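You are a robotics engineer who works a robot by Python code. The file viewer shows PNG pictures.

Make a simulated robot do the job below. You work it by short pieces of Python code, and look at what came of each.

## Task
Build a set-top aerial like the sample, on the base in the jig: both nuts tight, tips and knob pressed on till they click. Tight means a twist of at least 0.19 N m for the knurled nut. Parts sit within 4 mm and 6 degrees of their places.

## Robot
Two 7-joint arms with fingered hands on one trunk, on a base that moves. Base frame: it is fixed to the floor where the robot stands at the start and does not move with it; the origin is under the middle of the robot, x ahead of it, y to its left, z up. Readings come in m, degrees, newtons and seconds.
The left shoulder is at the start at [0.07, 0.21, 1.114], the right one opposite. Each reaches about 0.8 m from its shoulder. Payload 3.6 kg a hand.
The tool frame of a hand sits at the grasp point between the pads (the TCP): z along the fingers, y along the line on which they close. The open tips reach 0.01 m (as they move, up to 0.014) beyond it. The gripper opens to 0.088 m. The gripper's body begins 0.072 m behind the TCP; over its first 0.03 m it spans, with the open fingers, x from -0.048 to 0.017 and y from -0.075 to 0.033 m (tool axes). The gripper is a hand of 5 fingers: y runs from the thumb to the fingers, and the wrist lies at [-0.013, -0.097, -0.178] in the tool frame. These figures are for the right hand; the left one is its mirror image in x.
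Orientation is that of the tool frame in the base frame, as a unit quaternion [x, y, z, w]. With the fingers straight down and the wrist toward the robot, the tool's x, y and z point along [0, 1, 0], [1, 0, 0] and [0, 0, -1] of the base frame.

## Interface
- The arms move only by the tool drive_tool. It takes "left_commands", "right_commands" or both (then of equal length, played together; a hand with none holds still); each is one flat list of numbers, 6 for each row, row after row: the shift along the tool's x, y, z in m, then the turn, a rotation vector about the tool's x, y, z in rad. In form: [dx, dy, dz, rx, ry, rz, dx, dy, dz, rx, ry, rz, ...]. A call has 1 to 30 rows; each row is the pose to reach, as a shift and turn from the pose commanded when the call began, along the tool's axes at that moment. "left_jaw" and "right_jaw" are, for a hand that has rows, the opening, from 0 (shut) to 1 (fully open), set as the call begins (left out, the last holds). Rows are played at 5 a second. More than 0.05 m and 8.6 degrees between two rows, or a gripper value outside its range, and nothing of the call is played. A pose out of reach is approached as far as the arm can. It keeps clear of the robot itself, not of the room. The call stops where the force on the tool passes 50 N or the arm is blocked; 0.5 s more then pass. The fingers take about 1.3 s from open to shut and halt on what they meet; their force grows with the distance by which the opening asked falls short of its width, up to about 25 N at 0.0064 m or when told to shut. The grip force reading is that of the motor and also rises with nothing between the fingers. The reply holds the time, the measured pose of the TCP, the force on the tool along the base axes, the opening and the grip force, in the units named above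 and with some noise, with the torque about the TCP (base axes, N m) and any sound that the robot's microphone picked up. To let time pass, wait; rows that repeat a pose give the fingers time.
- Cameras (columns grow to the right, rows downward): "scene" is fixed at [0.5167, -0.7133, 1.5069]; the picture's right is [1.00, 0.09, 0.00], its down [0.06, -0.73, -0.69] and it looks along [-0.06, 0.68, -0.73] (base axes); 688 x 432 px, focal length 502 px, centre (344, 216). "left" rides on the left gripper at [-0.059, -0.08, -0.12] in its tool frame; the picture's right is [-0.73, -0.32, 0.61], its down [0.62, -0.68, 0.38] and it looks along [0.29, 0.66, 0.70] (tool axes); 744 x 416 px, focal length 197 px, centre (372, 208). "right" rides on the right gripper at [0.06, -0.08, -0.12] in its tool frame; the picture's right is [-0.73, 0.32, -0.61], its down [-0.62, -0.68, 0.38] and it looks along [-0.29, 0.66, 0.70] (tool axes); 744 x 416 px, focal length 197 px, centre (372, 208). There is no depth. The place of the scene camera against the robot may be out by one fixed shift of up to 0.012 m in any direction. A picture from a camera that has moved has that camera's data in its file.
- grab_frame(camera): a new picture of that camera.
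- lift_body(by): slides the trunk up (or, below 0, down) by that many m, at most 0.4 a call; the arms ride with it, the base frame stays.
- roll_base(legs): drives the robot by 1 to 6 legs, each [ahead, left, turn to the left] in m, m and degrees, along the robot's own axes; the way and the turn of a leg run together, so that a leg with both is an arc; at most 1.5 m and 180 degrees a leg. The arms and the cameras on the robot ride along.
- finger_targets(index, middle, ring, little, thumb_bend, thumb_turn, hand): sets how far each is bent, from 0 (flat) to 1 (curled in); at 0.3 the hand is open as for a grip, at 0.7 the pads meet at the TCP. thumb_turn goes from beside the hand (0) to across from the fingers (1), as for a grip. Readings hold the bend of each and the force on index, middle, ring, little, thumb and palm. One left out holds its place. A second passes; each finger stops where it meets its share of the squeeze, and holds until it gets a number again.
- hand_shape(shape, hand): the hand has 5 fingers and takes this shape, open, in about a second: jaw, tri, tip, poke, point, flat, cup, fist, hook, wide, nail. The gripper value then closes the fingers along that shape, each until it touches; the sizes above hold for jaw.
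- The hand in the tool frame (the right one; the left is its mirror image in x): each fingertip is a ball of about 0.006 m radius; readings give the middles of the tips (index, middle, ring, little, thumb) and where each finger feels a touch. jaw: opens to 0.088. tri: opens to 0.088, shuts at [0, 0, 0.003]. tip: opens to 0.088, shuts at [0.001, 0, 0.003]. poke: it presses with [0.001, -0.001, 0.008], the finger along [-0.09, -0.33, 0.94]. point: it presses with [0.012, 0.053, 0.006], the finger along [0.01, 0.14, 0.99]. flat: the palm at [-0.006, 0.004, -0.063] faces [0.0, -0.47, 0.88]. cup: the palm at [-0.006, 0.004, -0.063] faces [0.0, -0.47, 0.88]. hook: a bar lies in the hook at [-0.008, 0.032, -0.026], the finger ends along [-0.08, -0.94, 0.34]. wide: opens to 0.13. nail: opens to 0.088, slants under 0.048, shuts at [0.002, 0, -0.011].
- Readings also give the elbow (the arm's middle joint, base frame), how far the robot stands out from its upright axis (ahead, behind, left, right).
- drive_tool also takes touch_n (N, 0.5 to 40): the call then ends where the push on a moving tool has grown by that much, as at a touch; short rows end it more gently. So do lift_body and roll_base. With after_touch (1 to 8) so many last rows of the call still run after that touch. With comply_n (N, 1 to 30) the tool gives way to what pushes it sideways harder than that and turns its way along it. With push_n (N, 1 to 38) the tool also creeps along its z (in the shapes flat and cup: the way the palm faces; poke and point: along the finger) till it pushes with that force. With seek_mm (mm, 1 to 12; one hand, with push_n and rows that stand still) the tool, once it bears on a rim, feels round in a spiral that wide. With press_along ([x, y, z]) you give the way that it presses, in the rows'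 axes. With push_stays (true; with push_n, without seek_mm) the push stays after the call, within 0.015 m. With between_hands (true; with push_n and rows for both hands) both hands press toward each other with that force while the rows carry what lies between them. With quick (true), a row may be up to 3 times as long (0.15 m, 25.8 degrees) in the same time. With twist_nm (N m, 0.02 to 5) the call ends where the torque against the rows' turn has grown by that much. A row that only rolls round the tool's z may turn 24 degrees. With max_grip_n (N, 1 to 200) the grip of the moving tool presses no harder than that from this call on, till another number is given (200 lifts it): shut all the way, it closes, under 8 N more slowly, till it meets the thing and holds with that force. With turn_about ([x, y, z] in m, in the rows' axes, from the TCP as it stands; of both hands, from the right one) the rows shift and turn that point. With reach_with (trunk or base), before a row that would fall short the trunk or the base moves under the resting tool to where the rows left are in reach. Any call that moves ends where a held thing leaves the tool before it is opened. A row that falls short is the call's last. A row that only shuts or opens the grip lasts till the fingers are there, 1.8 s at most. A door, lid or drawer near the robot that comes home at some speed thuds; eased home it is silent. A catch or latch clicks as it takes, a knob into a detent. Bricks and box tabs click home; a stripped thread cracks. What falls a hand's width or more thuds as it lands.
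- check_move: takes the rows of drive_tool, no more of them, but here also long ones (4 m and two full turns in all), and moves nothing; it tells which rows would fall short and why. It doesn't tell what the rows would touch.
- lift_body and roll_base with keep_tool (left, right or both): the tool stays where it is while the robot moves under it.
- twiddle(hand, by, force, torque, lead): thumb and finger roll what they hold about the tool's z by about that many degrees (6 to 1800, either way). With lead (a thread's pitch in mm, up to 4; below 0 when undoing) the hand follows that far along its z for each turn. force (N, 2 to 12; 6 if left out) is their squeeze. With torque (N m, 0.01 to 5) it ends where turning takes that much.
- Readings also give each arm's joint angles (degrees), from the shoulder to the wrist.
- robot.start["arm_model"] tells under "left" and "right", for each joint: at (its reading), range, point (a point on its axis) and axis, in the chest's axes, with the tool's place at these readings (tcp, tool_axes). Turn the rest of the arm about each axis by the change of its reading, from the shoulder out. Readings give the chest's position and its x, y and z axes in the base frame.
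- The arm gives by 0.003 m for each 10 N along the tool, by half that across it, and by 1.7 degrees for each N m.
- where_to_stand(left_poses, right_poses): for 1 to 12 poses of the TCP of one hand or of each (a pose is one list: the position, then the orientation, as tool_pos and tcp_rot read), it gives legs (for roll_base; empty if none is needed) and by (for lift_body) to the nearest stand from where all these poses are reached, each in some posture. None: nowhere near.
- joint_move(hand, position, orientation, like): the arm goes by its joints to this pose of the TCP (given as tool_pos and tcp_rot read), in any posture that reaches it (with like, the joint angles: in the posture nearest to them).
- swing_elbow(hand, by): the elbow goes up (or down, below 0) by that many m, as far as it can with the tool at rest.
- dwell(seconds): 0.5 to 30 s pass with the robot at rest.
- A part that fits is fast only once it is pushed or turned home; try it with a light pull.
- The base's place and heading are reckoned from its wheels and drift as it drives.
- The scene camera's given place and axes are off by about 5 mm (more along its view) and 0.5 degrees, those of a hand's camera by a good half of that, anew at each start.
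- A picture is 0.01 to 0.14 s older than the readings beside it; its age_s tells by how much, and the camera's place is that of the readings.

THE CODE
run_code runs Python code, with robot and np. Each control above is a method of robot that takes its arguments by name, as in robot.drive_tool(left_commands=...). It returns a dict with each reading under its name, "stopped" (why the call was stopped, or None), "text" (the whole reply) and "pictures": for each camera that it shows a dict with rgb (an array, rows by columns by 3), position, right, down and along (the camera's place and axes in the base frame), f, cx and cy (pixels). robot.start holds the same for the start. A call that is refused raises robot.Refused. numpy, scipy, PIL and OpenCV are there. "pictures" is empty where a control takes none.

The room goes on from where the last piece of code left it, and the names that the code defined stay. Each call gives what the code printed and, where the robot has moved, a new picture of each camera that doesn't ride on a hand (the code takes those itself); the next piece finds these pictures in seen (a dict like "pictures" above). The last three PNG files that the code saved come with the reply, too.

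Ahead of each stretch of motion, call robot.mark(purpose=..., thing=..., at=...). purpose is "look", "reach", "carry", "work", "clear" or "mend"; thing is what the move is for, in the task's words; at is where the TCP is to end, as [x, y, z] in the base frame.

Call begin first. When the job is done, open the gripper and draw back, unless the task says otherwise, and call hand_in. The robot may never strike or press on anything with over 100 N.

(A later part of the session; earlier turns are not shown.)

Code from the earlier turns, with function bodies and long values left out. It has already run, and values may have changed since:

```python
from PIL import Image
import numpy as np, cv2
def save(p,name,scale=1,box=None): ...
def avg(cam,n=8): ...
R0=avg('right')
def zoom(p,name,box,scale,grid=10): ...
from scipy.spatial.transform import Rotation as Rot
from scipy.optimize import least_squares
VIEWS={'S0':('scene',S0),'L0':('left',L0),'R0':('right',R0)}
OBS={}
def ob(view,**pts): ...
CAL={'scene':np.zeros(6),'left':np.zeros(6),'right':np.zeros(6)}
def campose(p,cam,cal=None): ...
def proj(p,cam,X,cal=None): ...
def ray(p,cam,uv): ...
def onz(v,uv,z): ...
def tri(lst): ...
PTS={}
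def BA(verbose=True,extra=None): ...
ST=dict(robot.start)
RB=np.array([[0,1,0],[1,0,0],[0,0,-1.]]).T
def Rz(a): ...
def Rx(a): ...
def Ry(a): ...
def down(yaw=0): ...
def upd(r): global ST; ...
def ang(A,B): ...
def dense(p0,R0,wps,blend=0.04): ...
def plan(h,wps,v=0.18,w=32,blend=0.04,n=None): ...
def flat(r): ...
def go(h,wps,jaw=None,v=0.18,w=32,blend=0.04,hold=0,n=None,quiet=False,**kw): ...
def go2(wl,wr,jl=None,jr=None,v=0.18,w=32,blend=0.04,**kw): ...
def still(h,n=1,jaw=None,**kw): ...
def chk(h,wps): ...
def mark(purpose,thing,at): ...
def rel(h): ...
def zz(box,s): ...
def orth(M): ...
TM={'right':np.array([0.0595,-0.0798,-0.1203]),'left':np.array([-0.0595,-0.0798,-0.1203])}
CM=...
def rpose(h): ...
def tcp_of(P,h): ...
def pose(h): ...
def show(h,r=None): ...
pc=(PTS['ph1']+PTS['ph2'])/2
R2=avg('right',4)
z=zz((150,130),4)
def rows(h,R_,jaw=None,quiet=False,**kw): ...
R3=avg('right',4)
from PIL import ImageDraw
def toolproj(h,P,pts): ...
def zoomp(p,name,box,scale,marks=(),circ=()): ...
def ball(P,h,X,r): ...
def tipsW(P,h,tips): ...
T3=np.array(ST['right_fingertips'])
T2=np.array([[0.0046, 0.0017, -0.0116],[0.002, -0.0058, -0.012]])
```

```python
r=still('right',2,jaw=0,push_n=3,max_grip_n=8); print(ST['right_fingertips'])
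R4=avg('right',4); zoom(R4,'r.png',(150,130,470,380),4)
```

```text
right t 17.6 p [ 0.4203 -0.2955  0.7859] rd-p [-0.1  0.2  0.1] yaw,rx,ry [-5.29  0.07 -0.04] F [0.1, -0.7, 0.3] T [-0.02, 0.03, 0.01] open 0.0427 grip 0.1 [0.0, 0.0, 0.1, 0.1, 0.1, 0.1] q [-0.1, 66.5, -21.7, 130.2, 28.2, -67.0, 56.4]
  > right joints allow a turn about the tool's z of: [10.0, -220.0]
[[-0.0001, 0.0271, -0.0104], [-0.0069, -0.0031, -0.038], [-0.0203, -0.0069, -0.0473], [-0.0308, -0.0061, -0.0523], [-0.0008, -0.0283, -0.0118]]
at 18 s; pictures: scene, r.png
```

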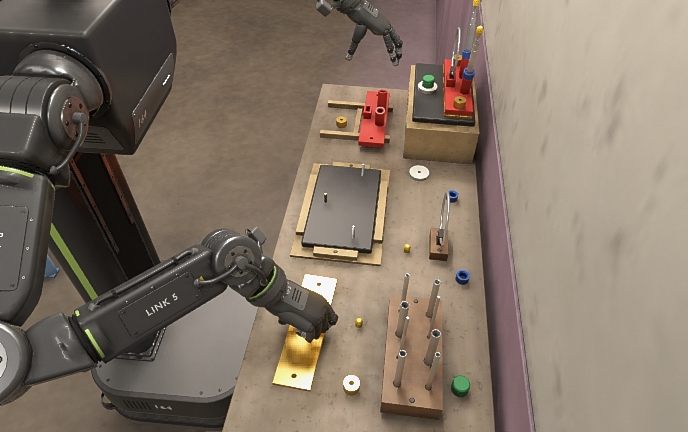

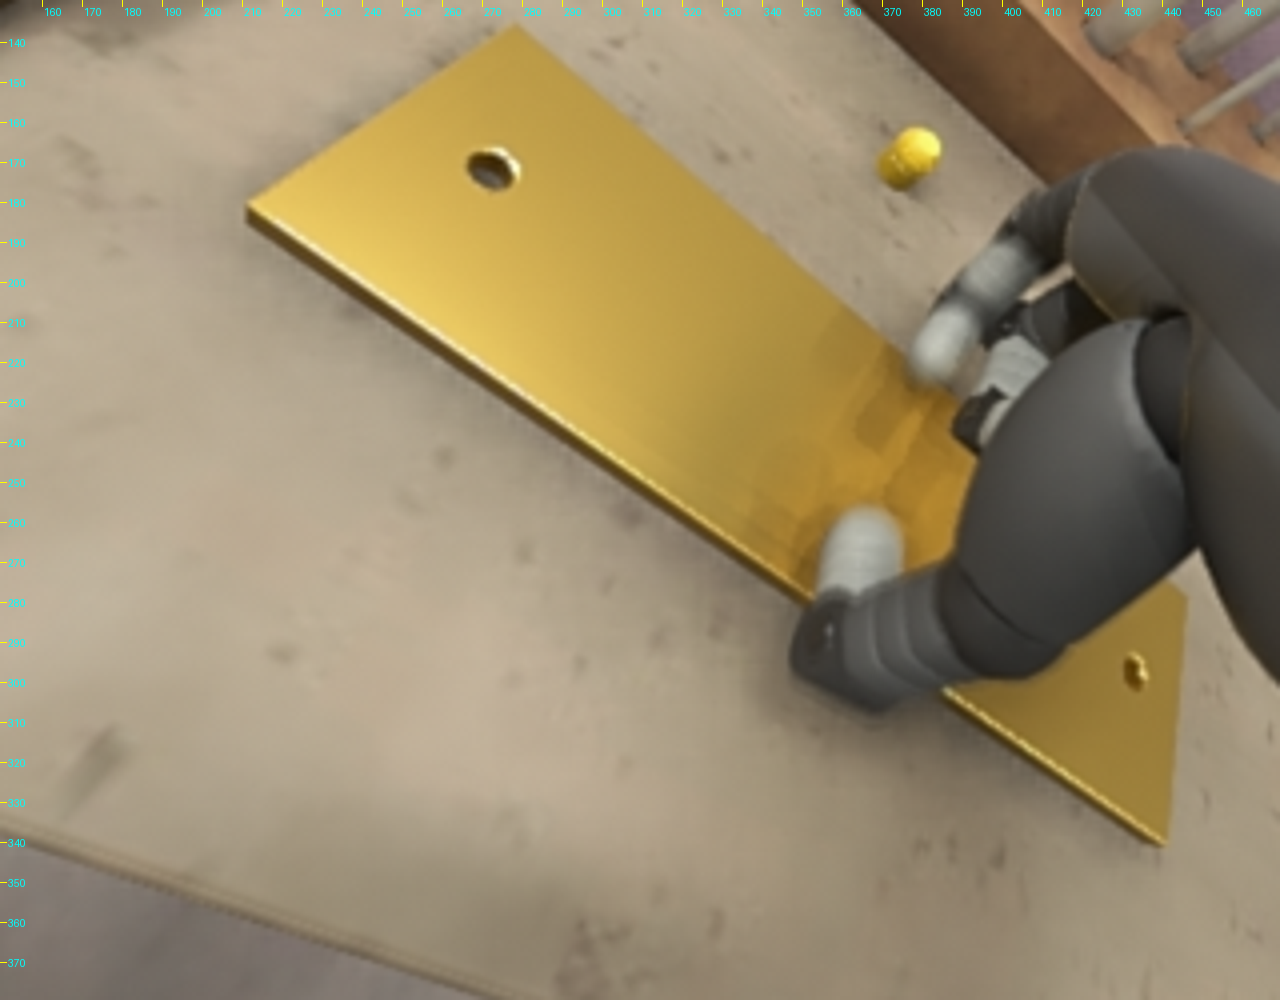

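```python
VIEWS['R4']=('right',R4)
z=zz((150,130),4)
a=onz('R4',z(247,204),0.7872); 
for t in (0.002,0.003,0.004): print(t,(proj(R4,'right',a-[0,0,t])-[150,130])*4)
mark('mend','brass plate',(pc[0],pc[1],0.782))
still('right',3,jaw=0.0605/0.088,max_grip_n=200); print(ST['right_fingertips'])
still('right',8,push_n=4); print(ST['right_fingertips'])
R5=avg('right',4); zoom(R5,'r.png',(310,180,430,320),8)
```

```text
0.002 [246.4026 210.9095]
0.003 [246.1096 214.2991]
0.004 [245.8202 217.6464]
right t 19.8 p [ 0.4201 -0.2955  0.7858] rd-p [-0.   0.2  0.2] yaw,rx,ry [-5.29  0.07 -0.03] F [-0.1, 0.5, -1.1] T [-0.01, -0.03, 0.01] open 0.0599 grip 0.0 [0.0, 0.1, 0.0, 0.0, 0.1, 0.1] q [-0.1, 66.5, -21.7, 130.2, 28.2, -67.0, 56.4]
  > right joints allow a turn about the tool's z of: [10.0, -220.0]
[[-0.0001, 0.0356, -0.0023], [-0.0069, -0.0031, -0.038], [-0.0203, -0.0069, -0.0473], [-0.0308, -0.0061, -0.0523], [0.0005, -0.0369, -0.0047]]
right t 22.0 p [ 0.4197 -0.2957  0.7823] rd-p [0.1 0.  1.3] yaw,rx,ry [-5.19  0.04  0.12] F [1.0, -1.0, 5.3] T [0.0, 0.19, 0.03] open 0.0606 grip 0.0 [0.0, 0.0, 0.1, 0.0, 5.0, 0.1] q [-0.2, 66.2, -22.0, 129.8, 27.9, -66.7, 56.2]
  > right joints allow a turn about the tool's z of: [10.0, -220.0]
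[[-0.0001, 0.0356, -0.0023], [-0.0069, -0.0031, -0.038], [-0.0203, -0.0069, -0.0473], [-0.0308, -0.0061, -0.0523], [0.0003, -0.0366, -0.004]]
at 22 s; pictures: scene, r.png
```

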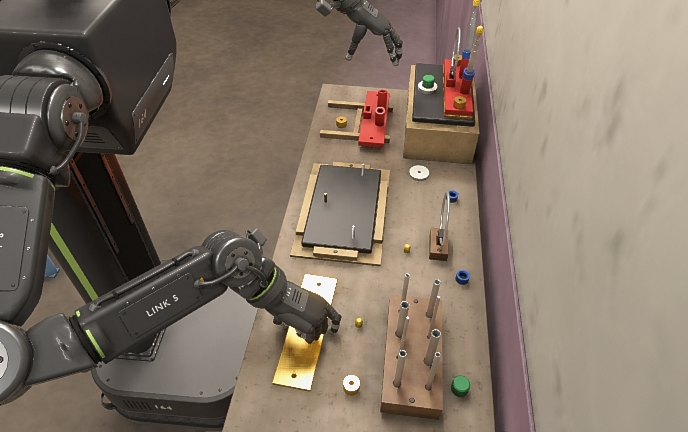

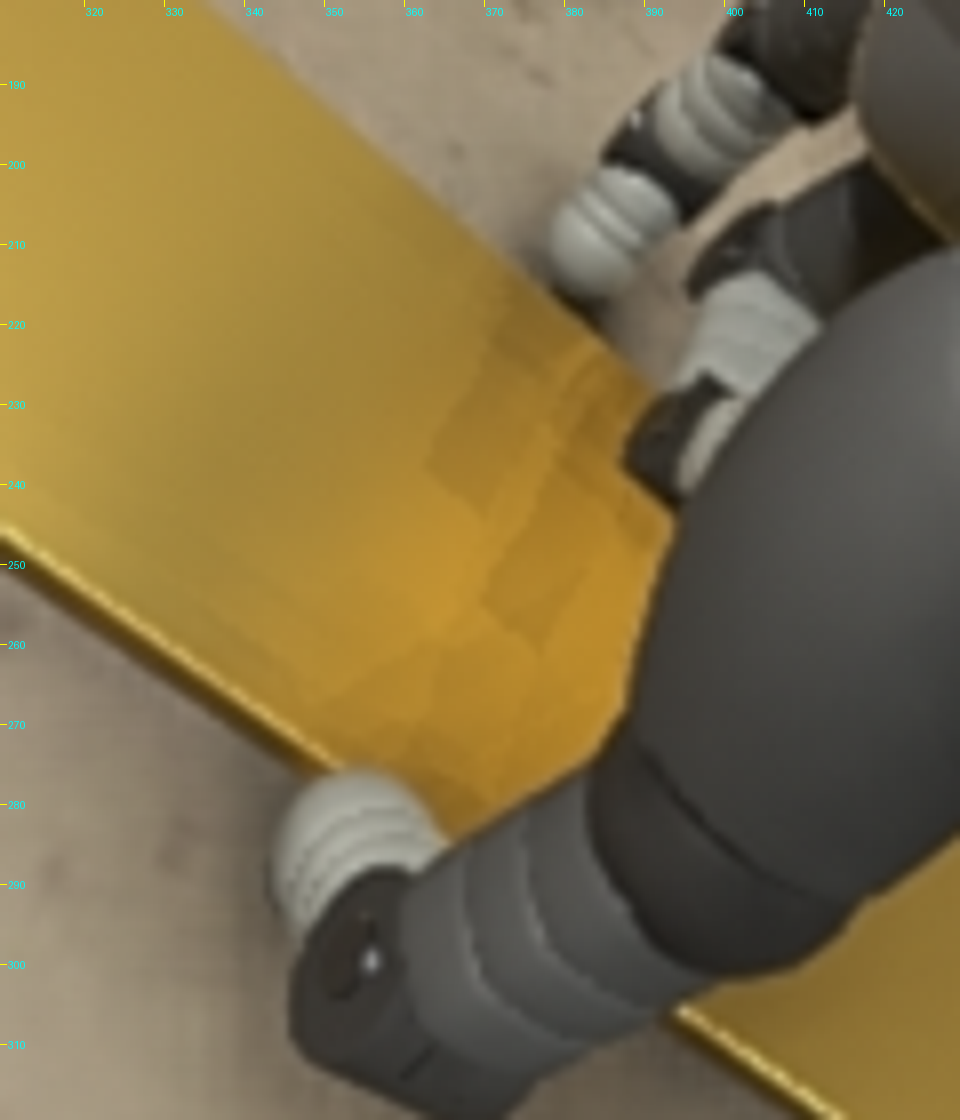

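```python
mark('reach','brass plate',(pc[0],pc[1],0.781))
rows('right',[[0,0,0.001,0,0,0],[0,0,0.002,0,0,0],[0,0,0.002,0,0,0],[0,0,0.002,0,0,0]],jaw=0.054/0.088,max_grip_n=10); print(ST['right_fingertips'])
R5=avg('right',4); zoom(R5,'r.png',(310,180,430,320),8)
```

```text
right t 23.6 p [ 0.4186 -0.2967  0.7813] rd-p [2.2 0.9 1.4] yaw,rx,ry [-5.27  0.09  0.07] F [-0.9, -0.2, 6.6] T [-0.01, 0.1, -0.01] open 0.0581 grip 4.9 [2.9, 0.1, 0.1, 0.0, 8.8, 0.0] q [-0.2, 66.0, -22.1, 129.6, 27.7, -66.5, 56.1]
  > right joints allow a turn about the tool's z of: [20.0, -220.0]
[[-0.0002, 0.0314, -0.0041], [-0.0069, -0.003, -0.045], [-0.0205, -0.0045, -0.0525], [-0.0313, -0.0057, -0.0558], [-0.0006, -0.0349, -0.0047]]
at 24 s; pictures: scene, r.png
```

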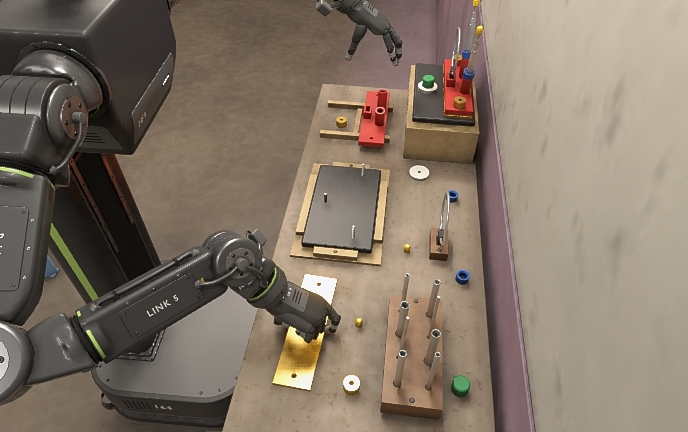

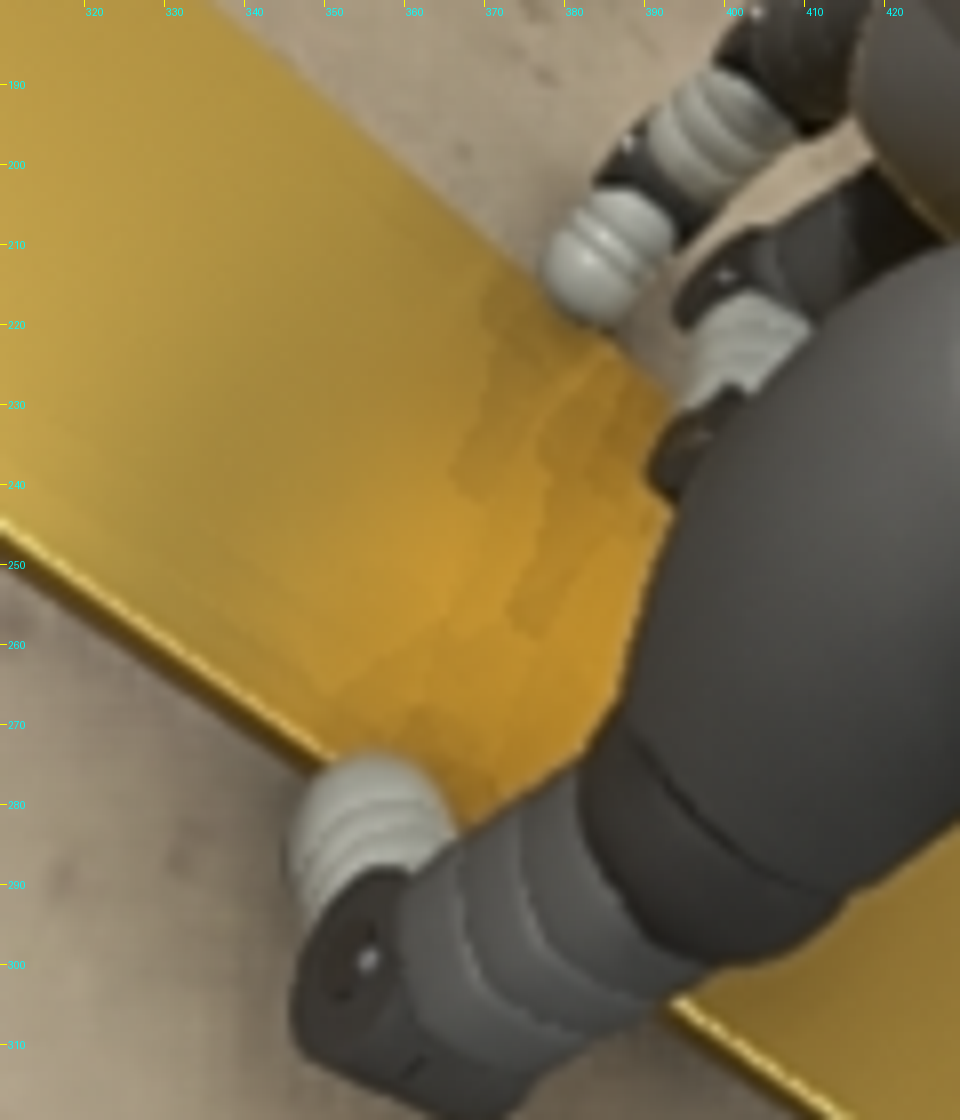

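```python
still('right',1,jaw=0,max_grip_n=9); print(ST['right_fingertips'])
mark('carry','brass plate',(pc[0],pc[1],0.81))
rows('right',[[0,0,-z_,0,0,0] for z_ in (0.003,0.008,0.015,0.023,0.03)]); print(ST['right_fingertips'])
R6=avg('right',4); zoom(R6,'r.png',(150,110,480,380),4)
```

```text
right t 23.9 p [ 0.4185 -0.2968  0.7813] rd-p [2.3 0.9 1.4] yaw,rx,ry [-5.26  0.1   0.08] F [-1.6, -0.3, 6.4] T [-0.01, 0.1, 0.04] open 0.0581 grip 4.3 [2.9, 0.1, 0.1, 0.1, 8.6, 0.1] q [-0.2, 66.0, -22.1, 129.6, 27.7, -66.5, 56.2]
  > right joints allow a turn about the tool's z of: [20.0, -220.0]
[[-0.0002, 0.0314, -0.0041], [-0.0069, -0.003, -0.045], [-0.0205, -0.0045, -0.0525], [-0.0313, -0.0057, -0.0558], [-0.0006, -0.0349, -0.0047]]
right t 25.2 p [ 0.4199 -0.2953  0.7922] rd-p [ 1.5 -0.1  0.9] yaw,rx,ry [-5.2   0.15 -0.14] F [-0.2, -0.4, -0.6] T [-0.01, -0.03, 0.01] open 0.0549 grip 8.7 [0.0, 0.0, 0.0, 0.0, 0.0, 0.1] q [0.3, 66.9, -21.1, 130.9, 29.1, -67.8, 56.4]
STOPPED stopped in row 5 (right hand): the held thing left the tool; the commanded pose is now the measured one
  > right joints allow a turn about the tool's z of: [10.0, -220.0]
  > stopped in row 5 (right hand): the held thing left the tool; the commanded pose is now the measured one
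[[0.0011, 0.0249, -0.0074], [-0.0074, -0.0036, -0.0467], [-0.0205, -0.0037, -0.0528], [-0.0307, -0.0042, -0.0564], [0.0001, -0.0267, -0.0067]]
at 26 s; pictures: scene, r.png
```

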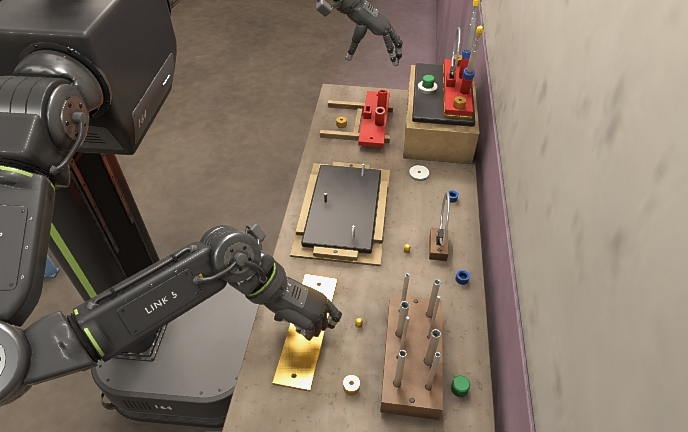

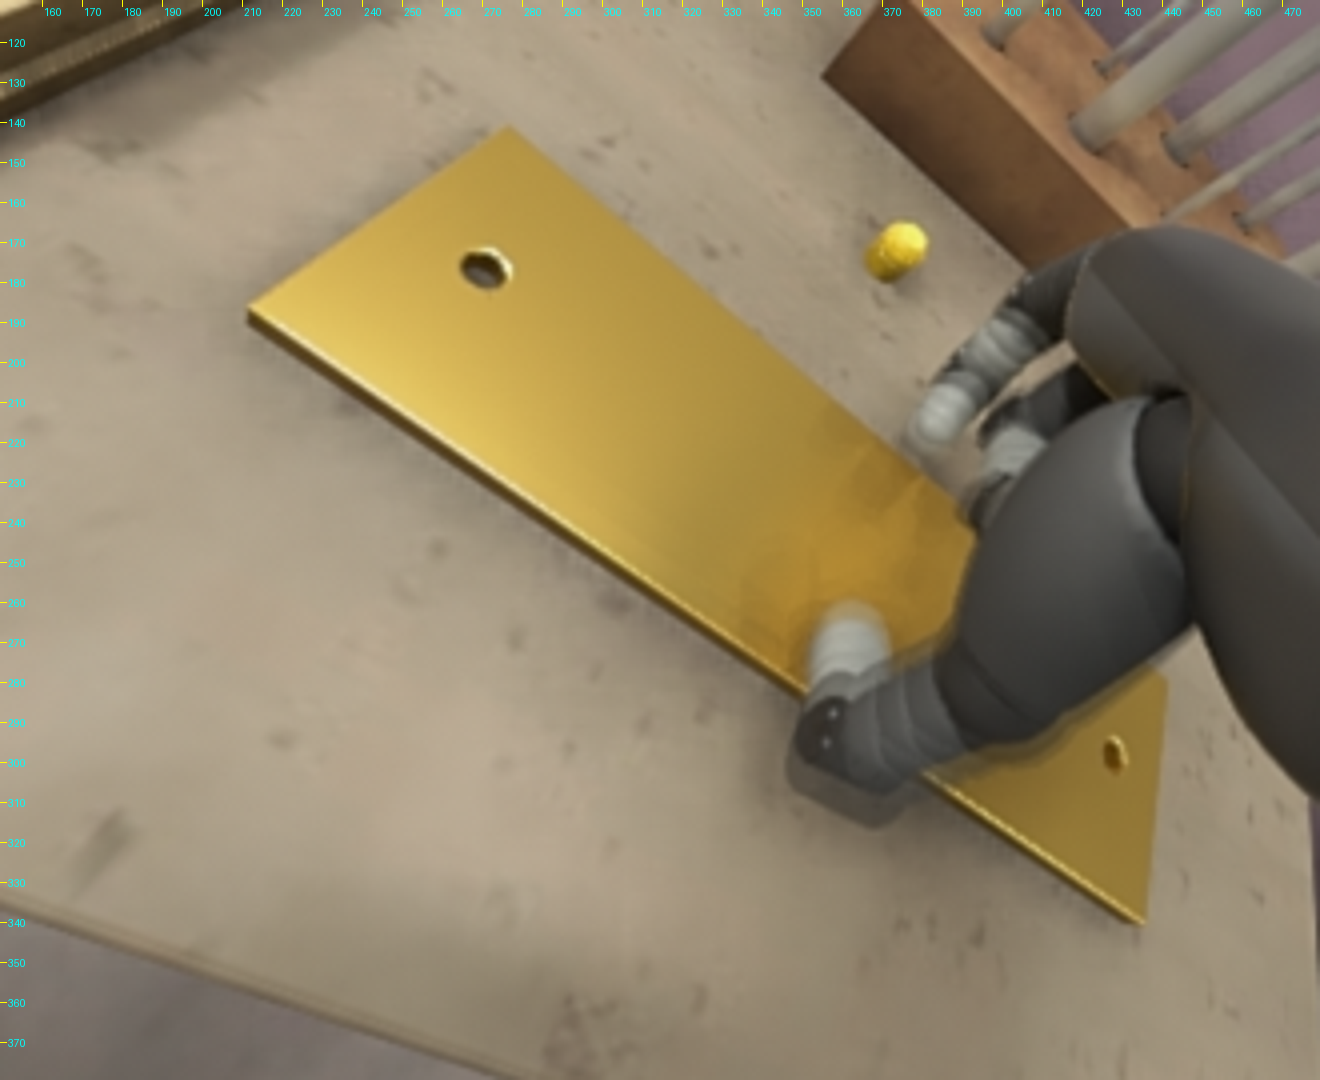

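```python
mark('mend','brass plate',(pc[0],pc[1],0.787))
rows('right',[[0,0,-0.005,0,0,0],[0,0,-0.01,0,0,0]],quiet=True)
r=upd(robot.hand_shape(shape='tri',hand='right')); print(ST['right_fingertips'],ST['right_opening'])
go('right',[((pc[0],pc[1],0.792),down(-5.6))],jaw=0.066/0.088,max_grip_n=200,n=3); print(ST['right_fingertips'])
still('right',8,push_n=4); print(ST['right_fingertips'])
R5=avg('right',4); zoom(R5,'r.png',(310,180,430,340),7)
```

```text
[[0.006, 0.045, 0.0026], [-0.0068, 0.0463, 0.0042], [-0.0207, -0.0061, -0.0467], [-0.0304, -0.0073, -0.0521], [0.0016, -0.0484, 0.0016]] 0.0806
right t 29.4 p [ 0.4201 -0.2954  0.7898] rd-p [ 1.1 -0.2  2.2] yaw,rx,ry [-5.62  0.    0.07] F [-0.3, 0.2, 0.5] T [0.02, 0.0, -0.01] open 0.0665 grip 0.1 [0.0, 0.1, 0.0, 0.0, 0.1, 0.0] q [0.3, 66.4, -21.2, 130.8, 28.7, -68.2, 56.6]
  > right joints allow a turn about the tool's z of: [10.0, -220.0]
[[0.0064, 0.0384, 0.0033], [-0.0082, 0.0397, 0.0031], [-0.0207, -0.0061, -0.0467], [-0.0304, -0.0073, -0.0521], [-0.0001, -0.0387, 0.0033]]
right t 31.3 p [ 0.4212 -0.294   0.7878] rd-p [ 1.1 -0.7  2.3] yaw,rx,ry [-5.82 -0.07 -0.35] F [0.2, -1.7, 4.2] T [-0.08, -0.16, -0.06] open 0.0667 grip 0.1 [0.0, 4.5, 0.1, 0.0, 0.0, 0.0] q [0.0, 66.1, -21.4, 130.6, 27.8, -67.9, 56.8]
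  > right joints allow a turn about the tool's z of: [10.0, -220.0]
[[0.0069, 0.0385, 0.004], [-0.0067, 0.0385, 0.0026], [-0.0207, -0.0061, -0.0467], [-0.0304, -0.0073, -0.0521], [0.0001, -0.04, 0.0033]]
at 31 s; pictures: scene, r.png
```

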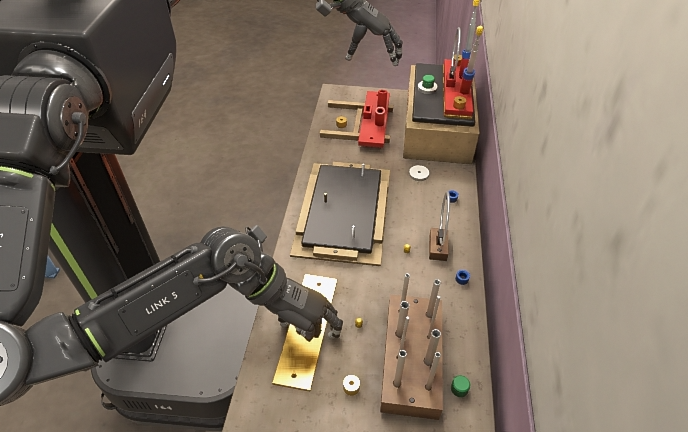

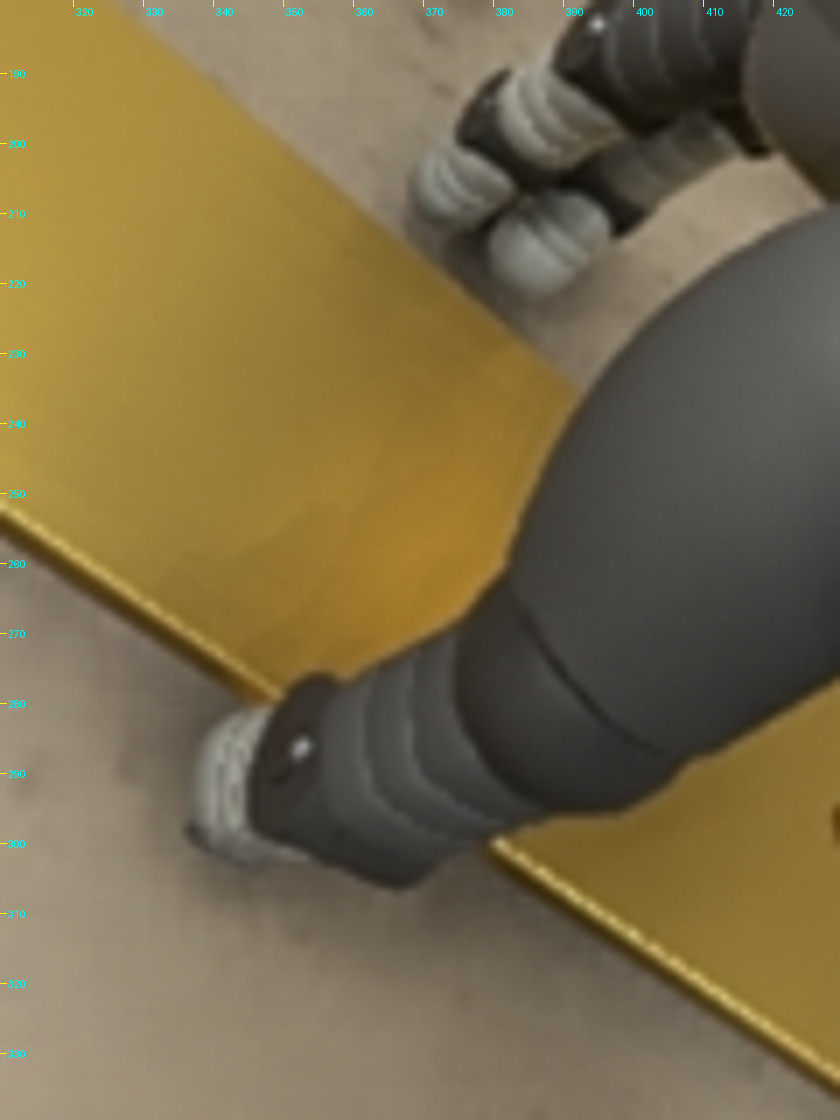

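```python
mark('reach','brass plate',(pc[0],pc[1],0.788))
rows('right',[[0,0,0.0006,np.radians(-1.0),0,0]]*3,push_n=5); print(ST['right_fingertips'])
still('right',5,jaw=0,max_grip_n=10,push_n=4); print(ST['right_fingertips'])
R5=avg('right',4); zoom(R5,'r.png',(310,180,430,340),7)
```

```text
right t 32.1 p [ 0.4205 -0.2956  0.7885] rd-p [1.8 0.8 1.5] yaw,rx,ry [-5.76 -0.1  -0.76] F [0.7, -0.7, 4.7] T [-0.01, 0.1, -0.03] open 0.0667 grip 0.0 [0.0, 2.0, 0.0, 0.0, 2.9, 0.0] q [-0.6, 66.2, -21.2, 130.8, 27.1, -67.4, 57.2]
  > right joints allow a turn about the tool's z of: [10.0, -230.0]
[[0.0069, 0.0385, 0.004], [-0.0067, 0.0385, 0.0026], [-0.0207, -0.0061, -0.0467], [-0.0304, -0.0073, -0.0521], [0.0001, -0.04, 0.0033]]
right t 33.8 p [ 0.419  -0.2948  0.7888] rd-p [0.2 0.4 1.6] yaw,rx,ry [-5.78  0.06 -0.58] F [-0.9, -0.1, 5.0] T [0.0, 0.14, -0.03] open 0.0535 grip 10.2 [4.0, 4.4, 0.0, 0.1, 11.4, 0.0] q [-0.5, 66.3, -21.2, 130.8, 27.5, -67.5, 57.0]
  > right joints allow a turn about the tool's z of: [10.0, -230.0]
[[0.0067, 0.0312, 0.0034], [-0.0067, 0.031, 0.0025], [-0.0206, -0.0058, -0.0504], [-0.0304, -0.0066, -0.0545], [0.0, -0.0343, 0.0031]]
at 34 s; pictures: scene, r.png
```

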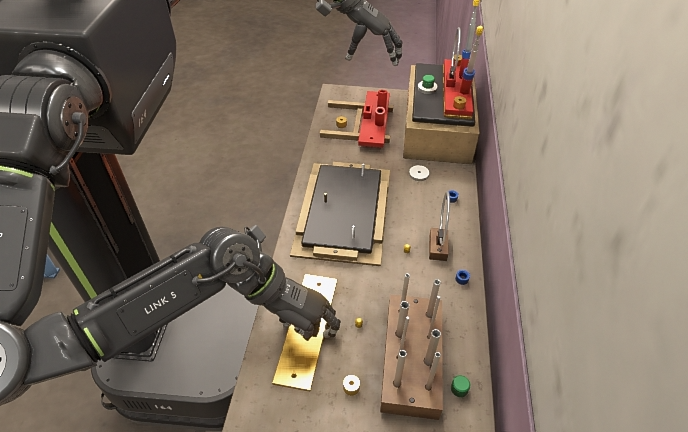

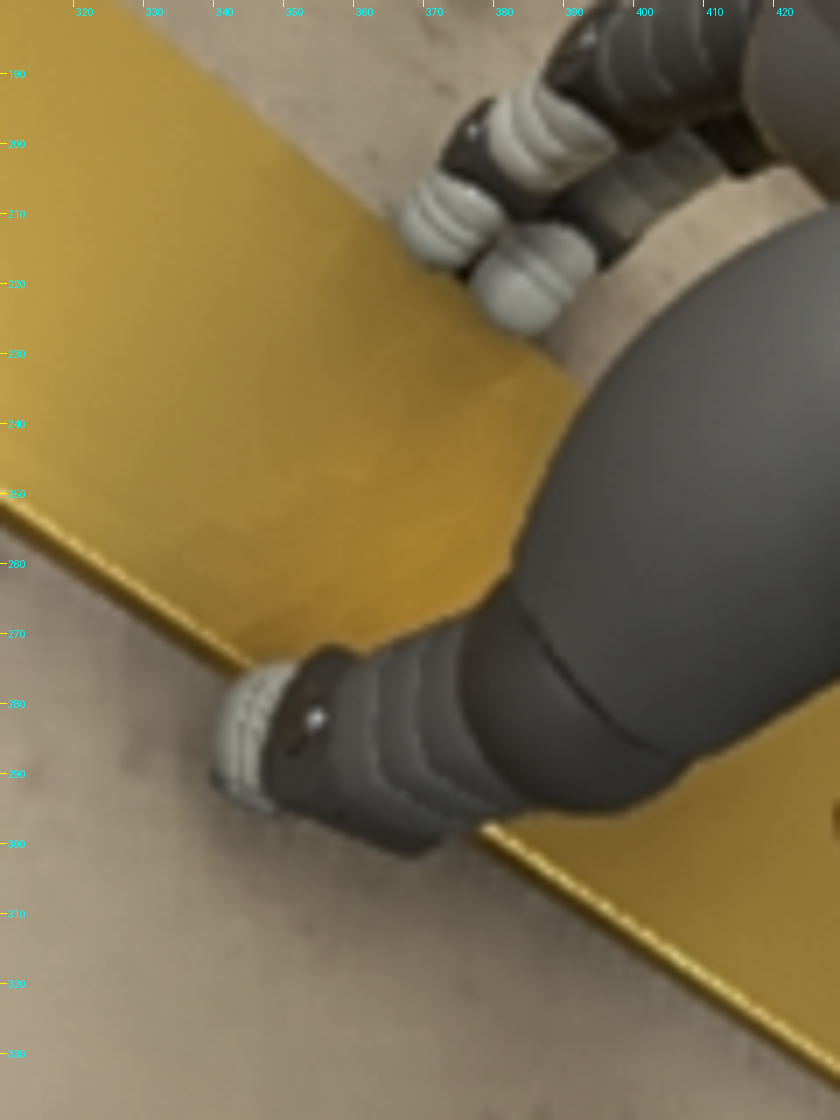

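```python
mark('carry','brass plate',(pc[0],pc[1],0.81))
rows('right',[[0,0,-z_,0,0,0] for z_ in (0.002,0.005,0.009,0.014,0.018,0.02)]); print(ST['right_fingertips'])
R6=avg('right',4); zoom(R6,'r.png',(150,110,480,380),4)
```

```text
right t 35.3 p [ 0.4188 -0.2958  0.7993] rd-p [1.1 0.6 1.5] yaw,rx,ry [-5.84 -0.07 -0.78] F [-0.6, -0.6, 0.3] T [0.0, 0.02, -0.01] open 0.017 grip 0.1 [0.1, 0.0, 0.0, 0.0, 0.0, 0.0] q [-0.3, 67.4, -20.1, 132.1, 28.8, -68.4, 57.4]
STOPPED stopped in row 6 (right hand): the held thing left the tool; the commanded pose is now the measured one
  > right joints allow a turn about the tool's z of: [10.0, -220.0]
  > stopped in row 6 (right hand): the held thing left the tool; the commanded pose is now the measured one
[[0.0073, 0.0169, 0.004], [-0.0068, 0.0154, 0.0039], [-0.0209, -0.0064, -0.047], [-0.0308, -0.0069, -0.0517], [-0.0007, -0.0152, 0.0025]]
at 36 s; pictures: scene, r.png
```

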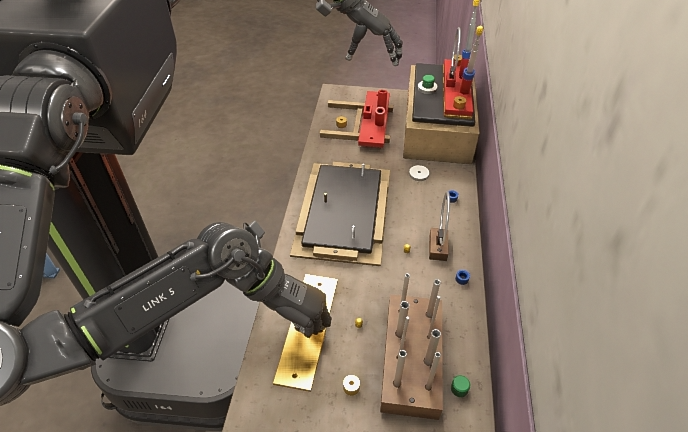

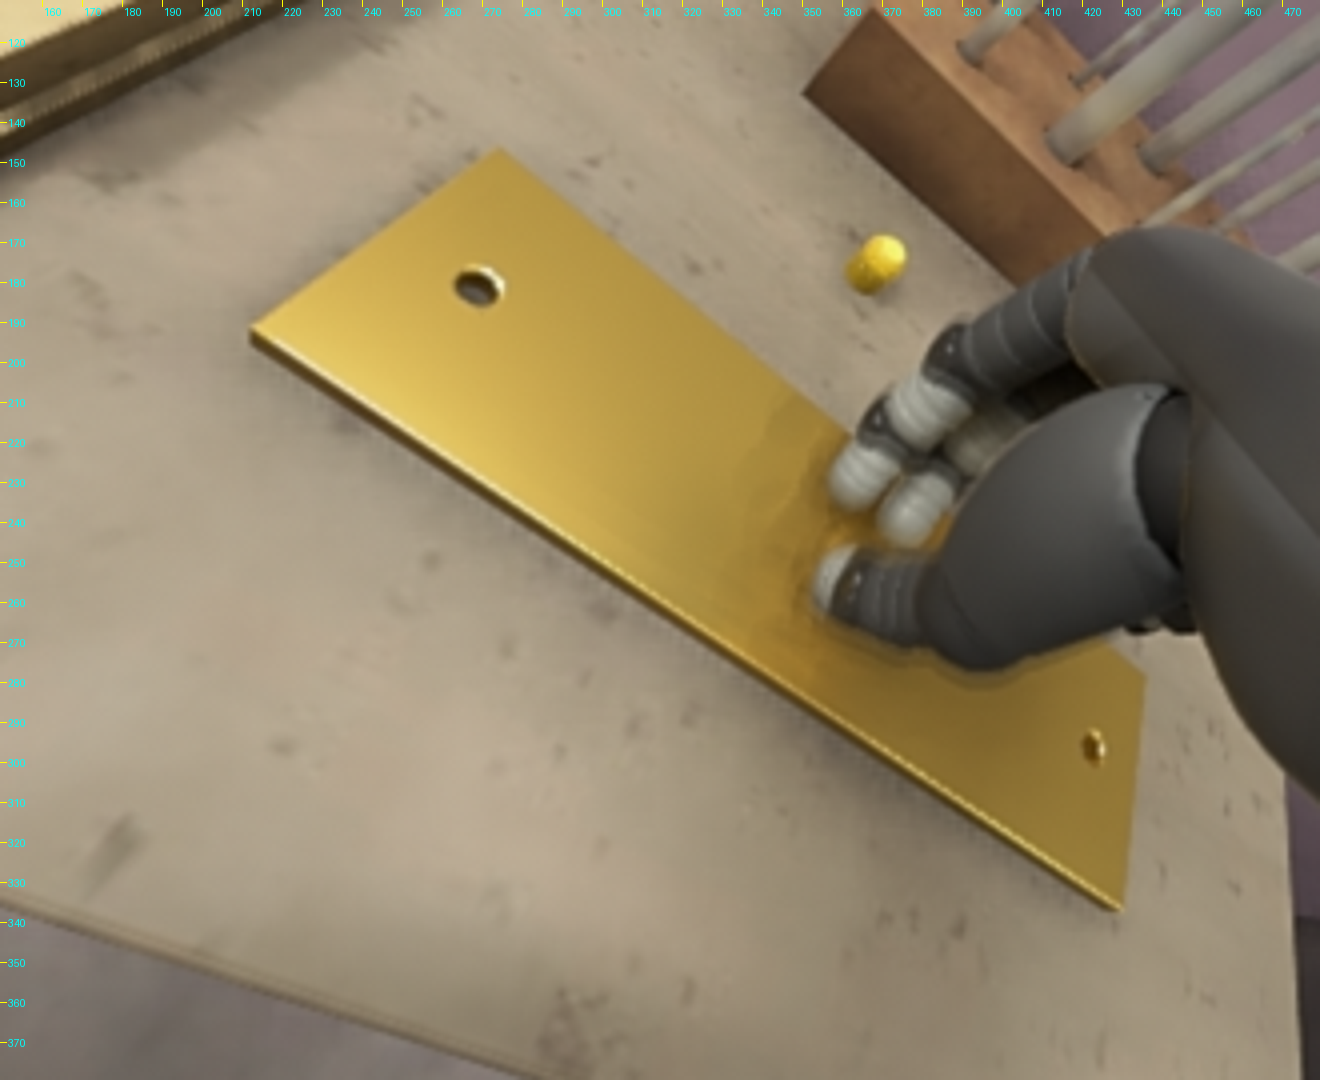

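```python
TIPOBS=[('right',(0.0067,0.0312,0.0034),(372.4,213.1)),('right',(-0.0067,0.031,0.0025),(383.7,221.3)),('right',(0.0002,0.0401,0.0009),(381.5,209.7)),('right',(0.0002,-0.0406,0.0011),(345.5,293.5)),('right',(-0.0002,0.0314,-0.0041),(384.2,213.6))]
def toolcam(h,cal=None):
    P=dict(position=TM[h],right=CM[h][:,0],down=CM[h][:,1],along=CM[h][:,2],f=196.7,cx=372.,cy=208.); return P
for h,X,uv in TIPOBS: print(proj(toolcam(h),h,X,np.zeros(6)),proj(toolcam(h),h,X),uv)
ZT=0.7798
DV={}
def BA(verbose=False,only=None):
    names=[k for k in dict.fromkeys(k for v,k in OBS) if sum(1 for (v,kk) in OBS if kk==k)>1]
    X0=[PTS[k] if k in PTS else tri([(v,uv) for (v,kk),uv in OBS.items() if kk==k]) for k in names]
    cams=['scene','left','right']; idx={k:i for i,k in enumerate(names)}
    byv={v:[(idx[k],uv) for (vv,k),uv in OBS.items() if vv==v and k in idx] for v in VIEWS}
    byv={v:(np.array([a for a,b in l]),np.array([b for a,b in l])) for v,l in byv.items() if l}
    vs=[v for v in byv if VIEWS[v][0]!='scene']; n=len(names)
    base={v:campose(VIEWS[v][1],'scene',np.zeros(6)) for v in byv}
    def res(x):
        cal={c:x[6*i:6*i+6] for i,c in enumerate(cams)}; X=x[18:18+3*n].reshape(-1,3); dv=x[18+3*n:].reshape(-1,6); r=[]
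        for v,(ii,uv) in byv.items():
            cam,p=VIEWS[v]; c=cal[cam]+(dv[vs.index(v)] if v in vs else 0); o,R=base[v]
            q=((X[ii]-o)@R-c[:3])@Rot.from_rotvec(c[3:]).as_matrix()
            r.append(((q[:,:2]/q[:,2:]*p['f']+[p['cx'],p['cy']]-uv)/0.4).ravel())
        r.append(cal['scene']/np.array([.008]*3+[.008]*3))
        for c in cams[1:]: r.append(cal[c]/np.array([.002,.002,.004]+[.004]*3))
        r.append((dv/np.array([.0008]*3+[.0015]*3)).ravel())
        for h,Xt,uv in TIPOBS: r.append((proj(toolcam(h),h,Xt,cal[h])-uv)/1.5)
        r.append([(X[idx[k]][2]-ZT)/0.0007 for k in ('pedb','rb0','rb1')])
        return np.concatenate(r)
    s=least_squares(res,np.concatenate([CAL[c] for c in cams]+X0+[DV.get(v,np.zeros(6)) for v in vs]),loss='soft_l1',f_scale=2,x_scale=0.001)
    for i,c in enumerate(cams): CAL[c]=s.x[6*i:6*i+6]
    X=s.x[18:18+3*n].reshape(-1,3)
    for v,d in zip(vs,s.x[18+3*n:].reshape(-1,6)): DV[v]=d; VIEWS[v][1]['dv']=d
    for k,x in zip(names,X):
        PTS[k]=x
        if verbose and (only is None or k in only): print(k,x,{v:np.round(proj(VIEWS[v][1],VIEWS[v][0],x)-uv,1).tolist() for (v,kk),uv in OBS.items() if kk==k})
    print(CAL, s.cost)
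def campose(p,cam,cal=None):
    c=CAL[cam]+p.get('dv',0) if cal is None else cal
    R=orth(np.array([p['right'],p['down'],p['along']]).T)
    return np.array(p['position'])+R@c[:3], R@Rot.from_rotvec(c[3:6]).as_matrix()
z=zz((150,130),4)
ob('R2',pc1=z(505,36),pc2=z(238,219),ph1=z(483,179),pc3=z(1173,594),pc4=z(1149,833),ph2=z(1118,667))
BA(True); print(DV)
for h,X,uv in TIPOBS: print(proj(toolcam(h),h,X),uv)
R7=avg('right',4); VIEWS['R7']=('right',R7); S2=avg('scene',4); VIEWS['S2']=('scene',S2)
zoom(R0,'a.png',(240,260,380,350),8); save(R7,'b.png',2)
```

```text
[370.7982 213.4695] [368.8162 214.8613] (372.4, 213.1)
[382.1432 222.397 ] [379.9478 223.6   ] (383.7, 221.3)
[380.7687 210.045 ] [378.6473 211.4893] (381.5, 209.7)
[344.1281 295.8924] [342.1055 295.2732] (345.5, 293.5)
[381.8404 215.039 ] [379.5826 216.4242] (384.2, 213.6)
studF [0.486  0.0554 0.8307] {'S0': [-0.3, 0.3], 'L0': [0.4, 0.2], 'R0': [0.1, -0.3], 'L1': [-0.2, -0.0]}
studFb [0.4857 0.0559 0.7996] {'S0': [0.2, -0.5], 'L0': [-0.7, -0.6], 'R0': [-0.2, 0.4], 'L1': [0.4, 0.2]}
studN [ 0.4793 -0.1134  0.8295] {'S0': [0.3, -1.2], 'L0': [0.1, -0.1], 'R0': [-0.1, -0.0], 'R1': [-0.0, 0.2]}
studNb [ 0.4784 -0.1146  0.8002] {'S0': [0.1, -0.4], 'R0': [-0.2, -0.0], 'R1': [0.1, 0.1]}
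spin [ 0.4191 -0.0266  0.8224] {'S0': [0.1, -0.2], 'L0': [0.1, -0.1], 'R0': [-0.1, 0.1]}
spinb [ 0.419  -0.0265  0.8001] {'S0': [0.1, -0.3], 'R0': [0.0, 0.2]}
scrF [0.4594 0.0895 0.7956] {'S0': [0.0, 0.2], 'L0': [-0.0, -0.0], 'R0': [0.0, -0.1], 'L1': [0.0, 0.1]}
scrN [ 0.4499 -0.1454  0.7954] {'S0': [0.1, -0.1], 'L0': [-0.0, 0.1], 'R0': [-0.2, 0.1], 'R1': [0.1, -0.0]}
dial [0.6036 0.0929 0.7863] {'S0': [-0.1, -0.1], 'R0': [0.0, 0.0], 'L1': [-0.0, -0.0]}
col1 [0.6684 0.026  0.7908] {'S0': [-0.6, 0.1], 'L0': [-0.3, -0.1], 'R0': [0.2, 0.0], 'L1': [-0.1, -0.0]}
bNL [ 0.3676 -0.1528  0.7841] {'S0': [-0.1, 0.1], 'R0': [-0.0, -0.1]}
bNR [ 0.5322 -0.1578  0.7824] {'S0': [-0.4, 0.4], 'L0': [-0.1, -0.2], 'R0': [0.1, -0.1], 'R1': [-0.1, -0.1]}
bFR [0.5418 0.096  0.7834] {'S0': [-0.1, 0.1], 'L0': [-0.3, -0.2], 'R0': [-0.2, 0.2], 'L1': [0.0, -0.1]}
lscr [ 0.6357 -0.1264  0.7978] {'S0': [0.1, 0.1], 'R0': [-0.1, -0.2], 'L0': [0.2, 0.0], 'R1': [0.0, 0.0]}
A [ 0.5681 -0.2719  0.9095] {'S0': [-0.0, 0.2], 'L0': [-0.0, 0.1], 'R0': [-0.0, -0.1], 'R1': [0.1, 0.0]}
B [ 0.6118 -0.2735  0.9014] {'S0': [-0.1, -0.3], 'L0': [-0.2, 0.1], 'R0': [0.1, -0.3], 'R1': [0.3, 0.6]}
C [ 0.5664 -0.312   0.8933] {'S0': [-0.1, -0.0], 'L0': [-0.1, 0.0], 'R0': [0.0, 0.1], 'R1': [0.1, 0.0]}
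D [ 0.6091 -0.3162  0.9251] {'S0': [0.0, 0.0], 'L0': [-0.0, 0.2], 'R0': [0.2, -0.1], 'R1': [0.2, 0.1]}
E [ 0.5674 -0.3525  0.9251] {'S0': [-0.1, 0.1], 'R1': [-0.0, -0.1]}
F [ 0.6087 -0.3537  0.8933] {'S0': [-0.0, 0.1], 'L0': [0.0, 0.1], 'R0': [0.0, -0.1], 'R1': [0.1, -0.0]}
G [ 0.5633 -0.3916  0.9012] {'S0': [-0.1, 0.1], 'R0': [0.0, 0.0], 'R1': [-0.0, -0.2]}
H [ 0.6072 -0.3935  0.9095] {'S0': [0.1, 0.1], 'L0': [0.2, 0.0], 'R0': [0.0, 0.1], 'R1': [-0.3, -0.4]}
rs1 [ 0.5908 -0.2508  0.814 ] {'S0': [0.2, 0.0], 'L0': [0.1, -0.0], 'R0': [-0.1, 0.1], 'R1': [-0.0, -0.1]}
rs2 [ 0.5838 -0.4148  0.8149] {'S0': [-0.1, -0.1], 'L0': [-0.1, -0.1], 'R0': [0.0, 0.2]}
ph1 [ 0.4279 -0.211   0.7844] {'S0': [0.0, 0.2], 'L0': [0.1, -0.2], 'R0': [-0.1, -0.3], 'R1': [-0.1, 0.1], 'R2': [-0.0, -0.0]}
ph2 [ 0.4112 -0.3796  0.7843] {'S0': [0.1, -0.0], 'R0': [0.0, -0.2], 'R2': [-0.0, 0.2]}
pc1 [ 0.4583 -0.197   0.7836] {'S0': [0.1, 0.4], 'L0': [0.2, -0.4], 'R0': [-0.0, -0.1], 'R1': [-0.2, 0.1], 'R2': [-0.1, -0.2]}
pc2 [ 0.4005 -0.1912  0.7834] {'S0': [-0.1, 0.1], 'L0': [-0.1, 0.3], 'R0': [-0.1, -0.2], 'R1': [-0.1, -0.1], 'R2': [0.3, 0.1]}
pc3 [ 0.4383 -0.3995  0.7839] {'S0': [-0.7, 0.1], 'R0': [0.2, 0.0], 'R2': [-0.1, -0.4]}
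pc4 [ 0.3813 -0.3938  0.7835] {'S0': [0.4, -0.1], 'R0': [0.3, -0.3], 'R1': [-0.1, -0.1], 'R2': [-0.1, 0.5]}
nutR [ 0.4977 -0.3873  0.794 ] {'S0': [0.1, -0.1], 'R0': [0.0, 0.2]}
bh1 [0.4976 0.1747 0.8047] {'S0': [0.0, 0.0], 'L0': [-0.0, -0.0], 'L1': [0.0, 0.0]}
sock1 [0.5124 0.2209 0.8457] {'S0': [-0.2, 0.2], 'L0': [-0.1, 0.1], 'L1': [-0.1, -0.1]}
bc1 [0.5252 0.1587 0.8042] {'S0': [-0.5, 0.5], 'L0': [-0.2, 0.1], 'L1': [-0.2, -0.2]}
bc2 [0.4696 0.1611 0.804 ] {'S0': [0.1, -0.2], 'L0': [0.2, -0.0], 'L1': [-0.0, 0.0]}
slot [0.4841 0.2579 0.8234] {'S0': [0.0, -0.2], 'L0': [0.0, -0.1], 'L1': [0.1, 0.1]}
sock2 [0.5158 0.2966 0.8454] {'L1': [-0.3, -0.2], 'L0': [0.2, 0.4], 'S0': [0.1, 0.4]}
nutL [0.4239 0.25   0.7949] {'L1': [-0.0, -0.0], 'S0': [-0.1, 0.0]}
pedb [0.5702 0.1428 0.7802] {'L1': [0.1, 0.2], 'S0': [0.3, 0.1], 'L0': [0.1, 0.0]}
snut [0.6735 0.1777 0.9128] {'L1': [0.2, 0.1], 'S0': [0.1, -0.2]}
col2 [ 0.675  -0.1738  0.7919] {'S0': [-0.0, -0.3], 'L0': [-0.0, -0.1], 'R0': [0.3, 0.2], 'R1': [-0.2, 0.1]}
rb1 [ 0.5416 -0.4207  0.78  ] {'S0': [0.2, -0.0], 'R0': [-0.2, 0.3]}
rb0 [ 0.5493 -0.2417  0.7793] {'L0': [0.1, 0.0], 'R0': [-0.1, 0.1], 'R1': [0.1, -0.3]}
lscr2 [ 0.6377 -0.083   0.7982] {'R0': [0.2, 0.2], 'L0': [-0.1, 0.1], 'R1': [-0.0, -0.1]}
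bh2 [0.5044 0.342  0.8059] {'S0': [-0.0, 0.0], 'L0': [-0.0, -0.0]}
bc3 [0.4784 0.3581 0.8056] {'S0': [0.3, -0.1], 'L1': [0.1, 0.1]}
{'scene': array([-0.0009,  0.0053,  0.0094, -0.0028, -0.0015, -0.0019]), 'left': array([ 0.0019,  0.0018,  0.0062, -0.0003,  0.0003,  0.0022]), 'right': array([-0.0011,  0.0007, -0.0022,  0.0012,  0.0009, -0.0002])} 42.10666563749941
{'L0': array([ 0.0005,  0.0001,  0.0003,  0.0002, -0.0001, -0.0001]), 'R0': array([ 0.0002, -0.0007, -0.0006,  0.0004,  0.0002, -0.0001]), 'L1': array([-0.0002,  0.0002, -0.0001, -0.0002,  0.0002,  0.0004]), 'R1': array([-0.0002, -0.0005,  0.0006,  0.0007,  0.    , -0.0004]), 'R2': array([ 0.0003,  0.0011, -0.0001, -0.0007,  0.0003,  0.0005])}
[371.878  212.8771] (372.4, 213.1)
[383.0612 221.712 ] (383.7, 221.3)
[381.6874 209.5227] (381.5, 209.7)
[346.0847 293.6504] (345.5, 293.5)
[382.8021 214.4135] (384.2, 213.6)
at 36 s; pictures: a.png, b.png
```

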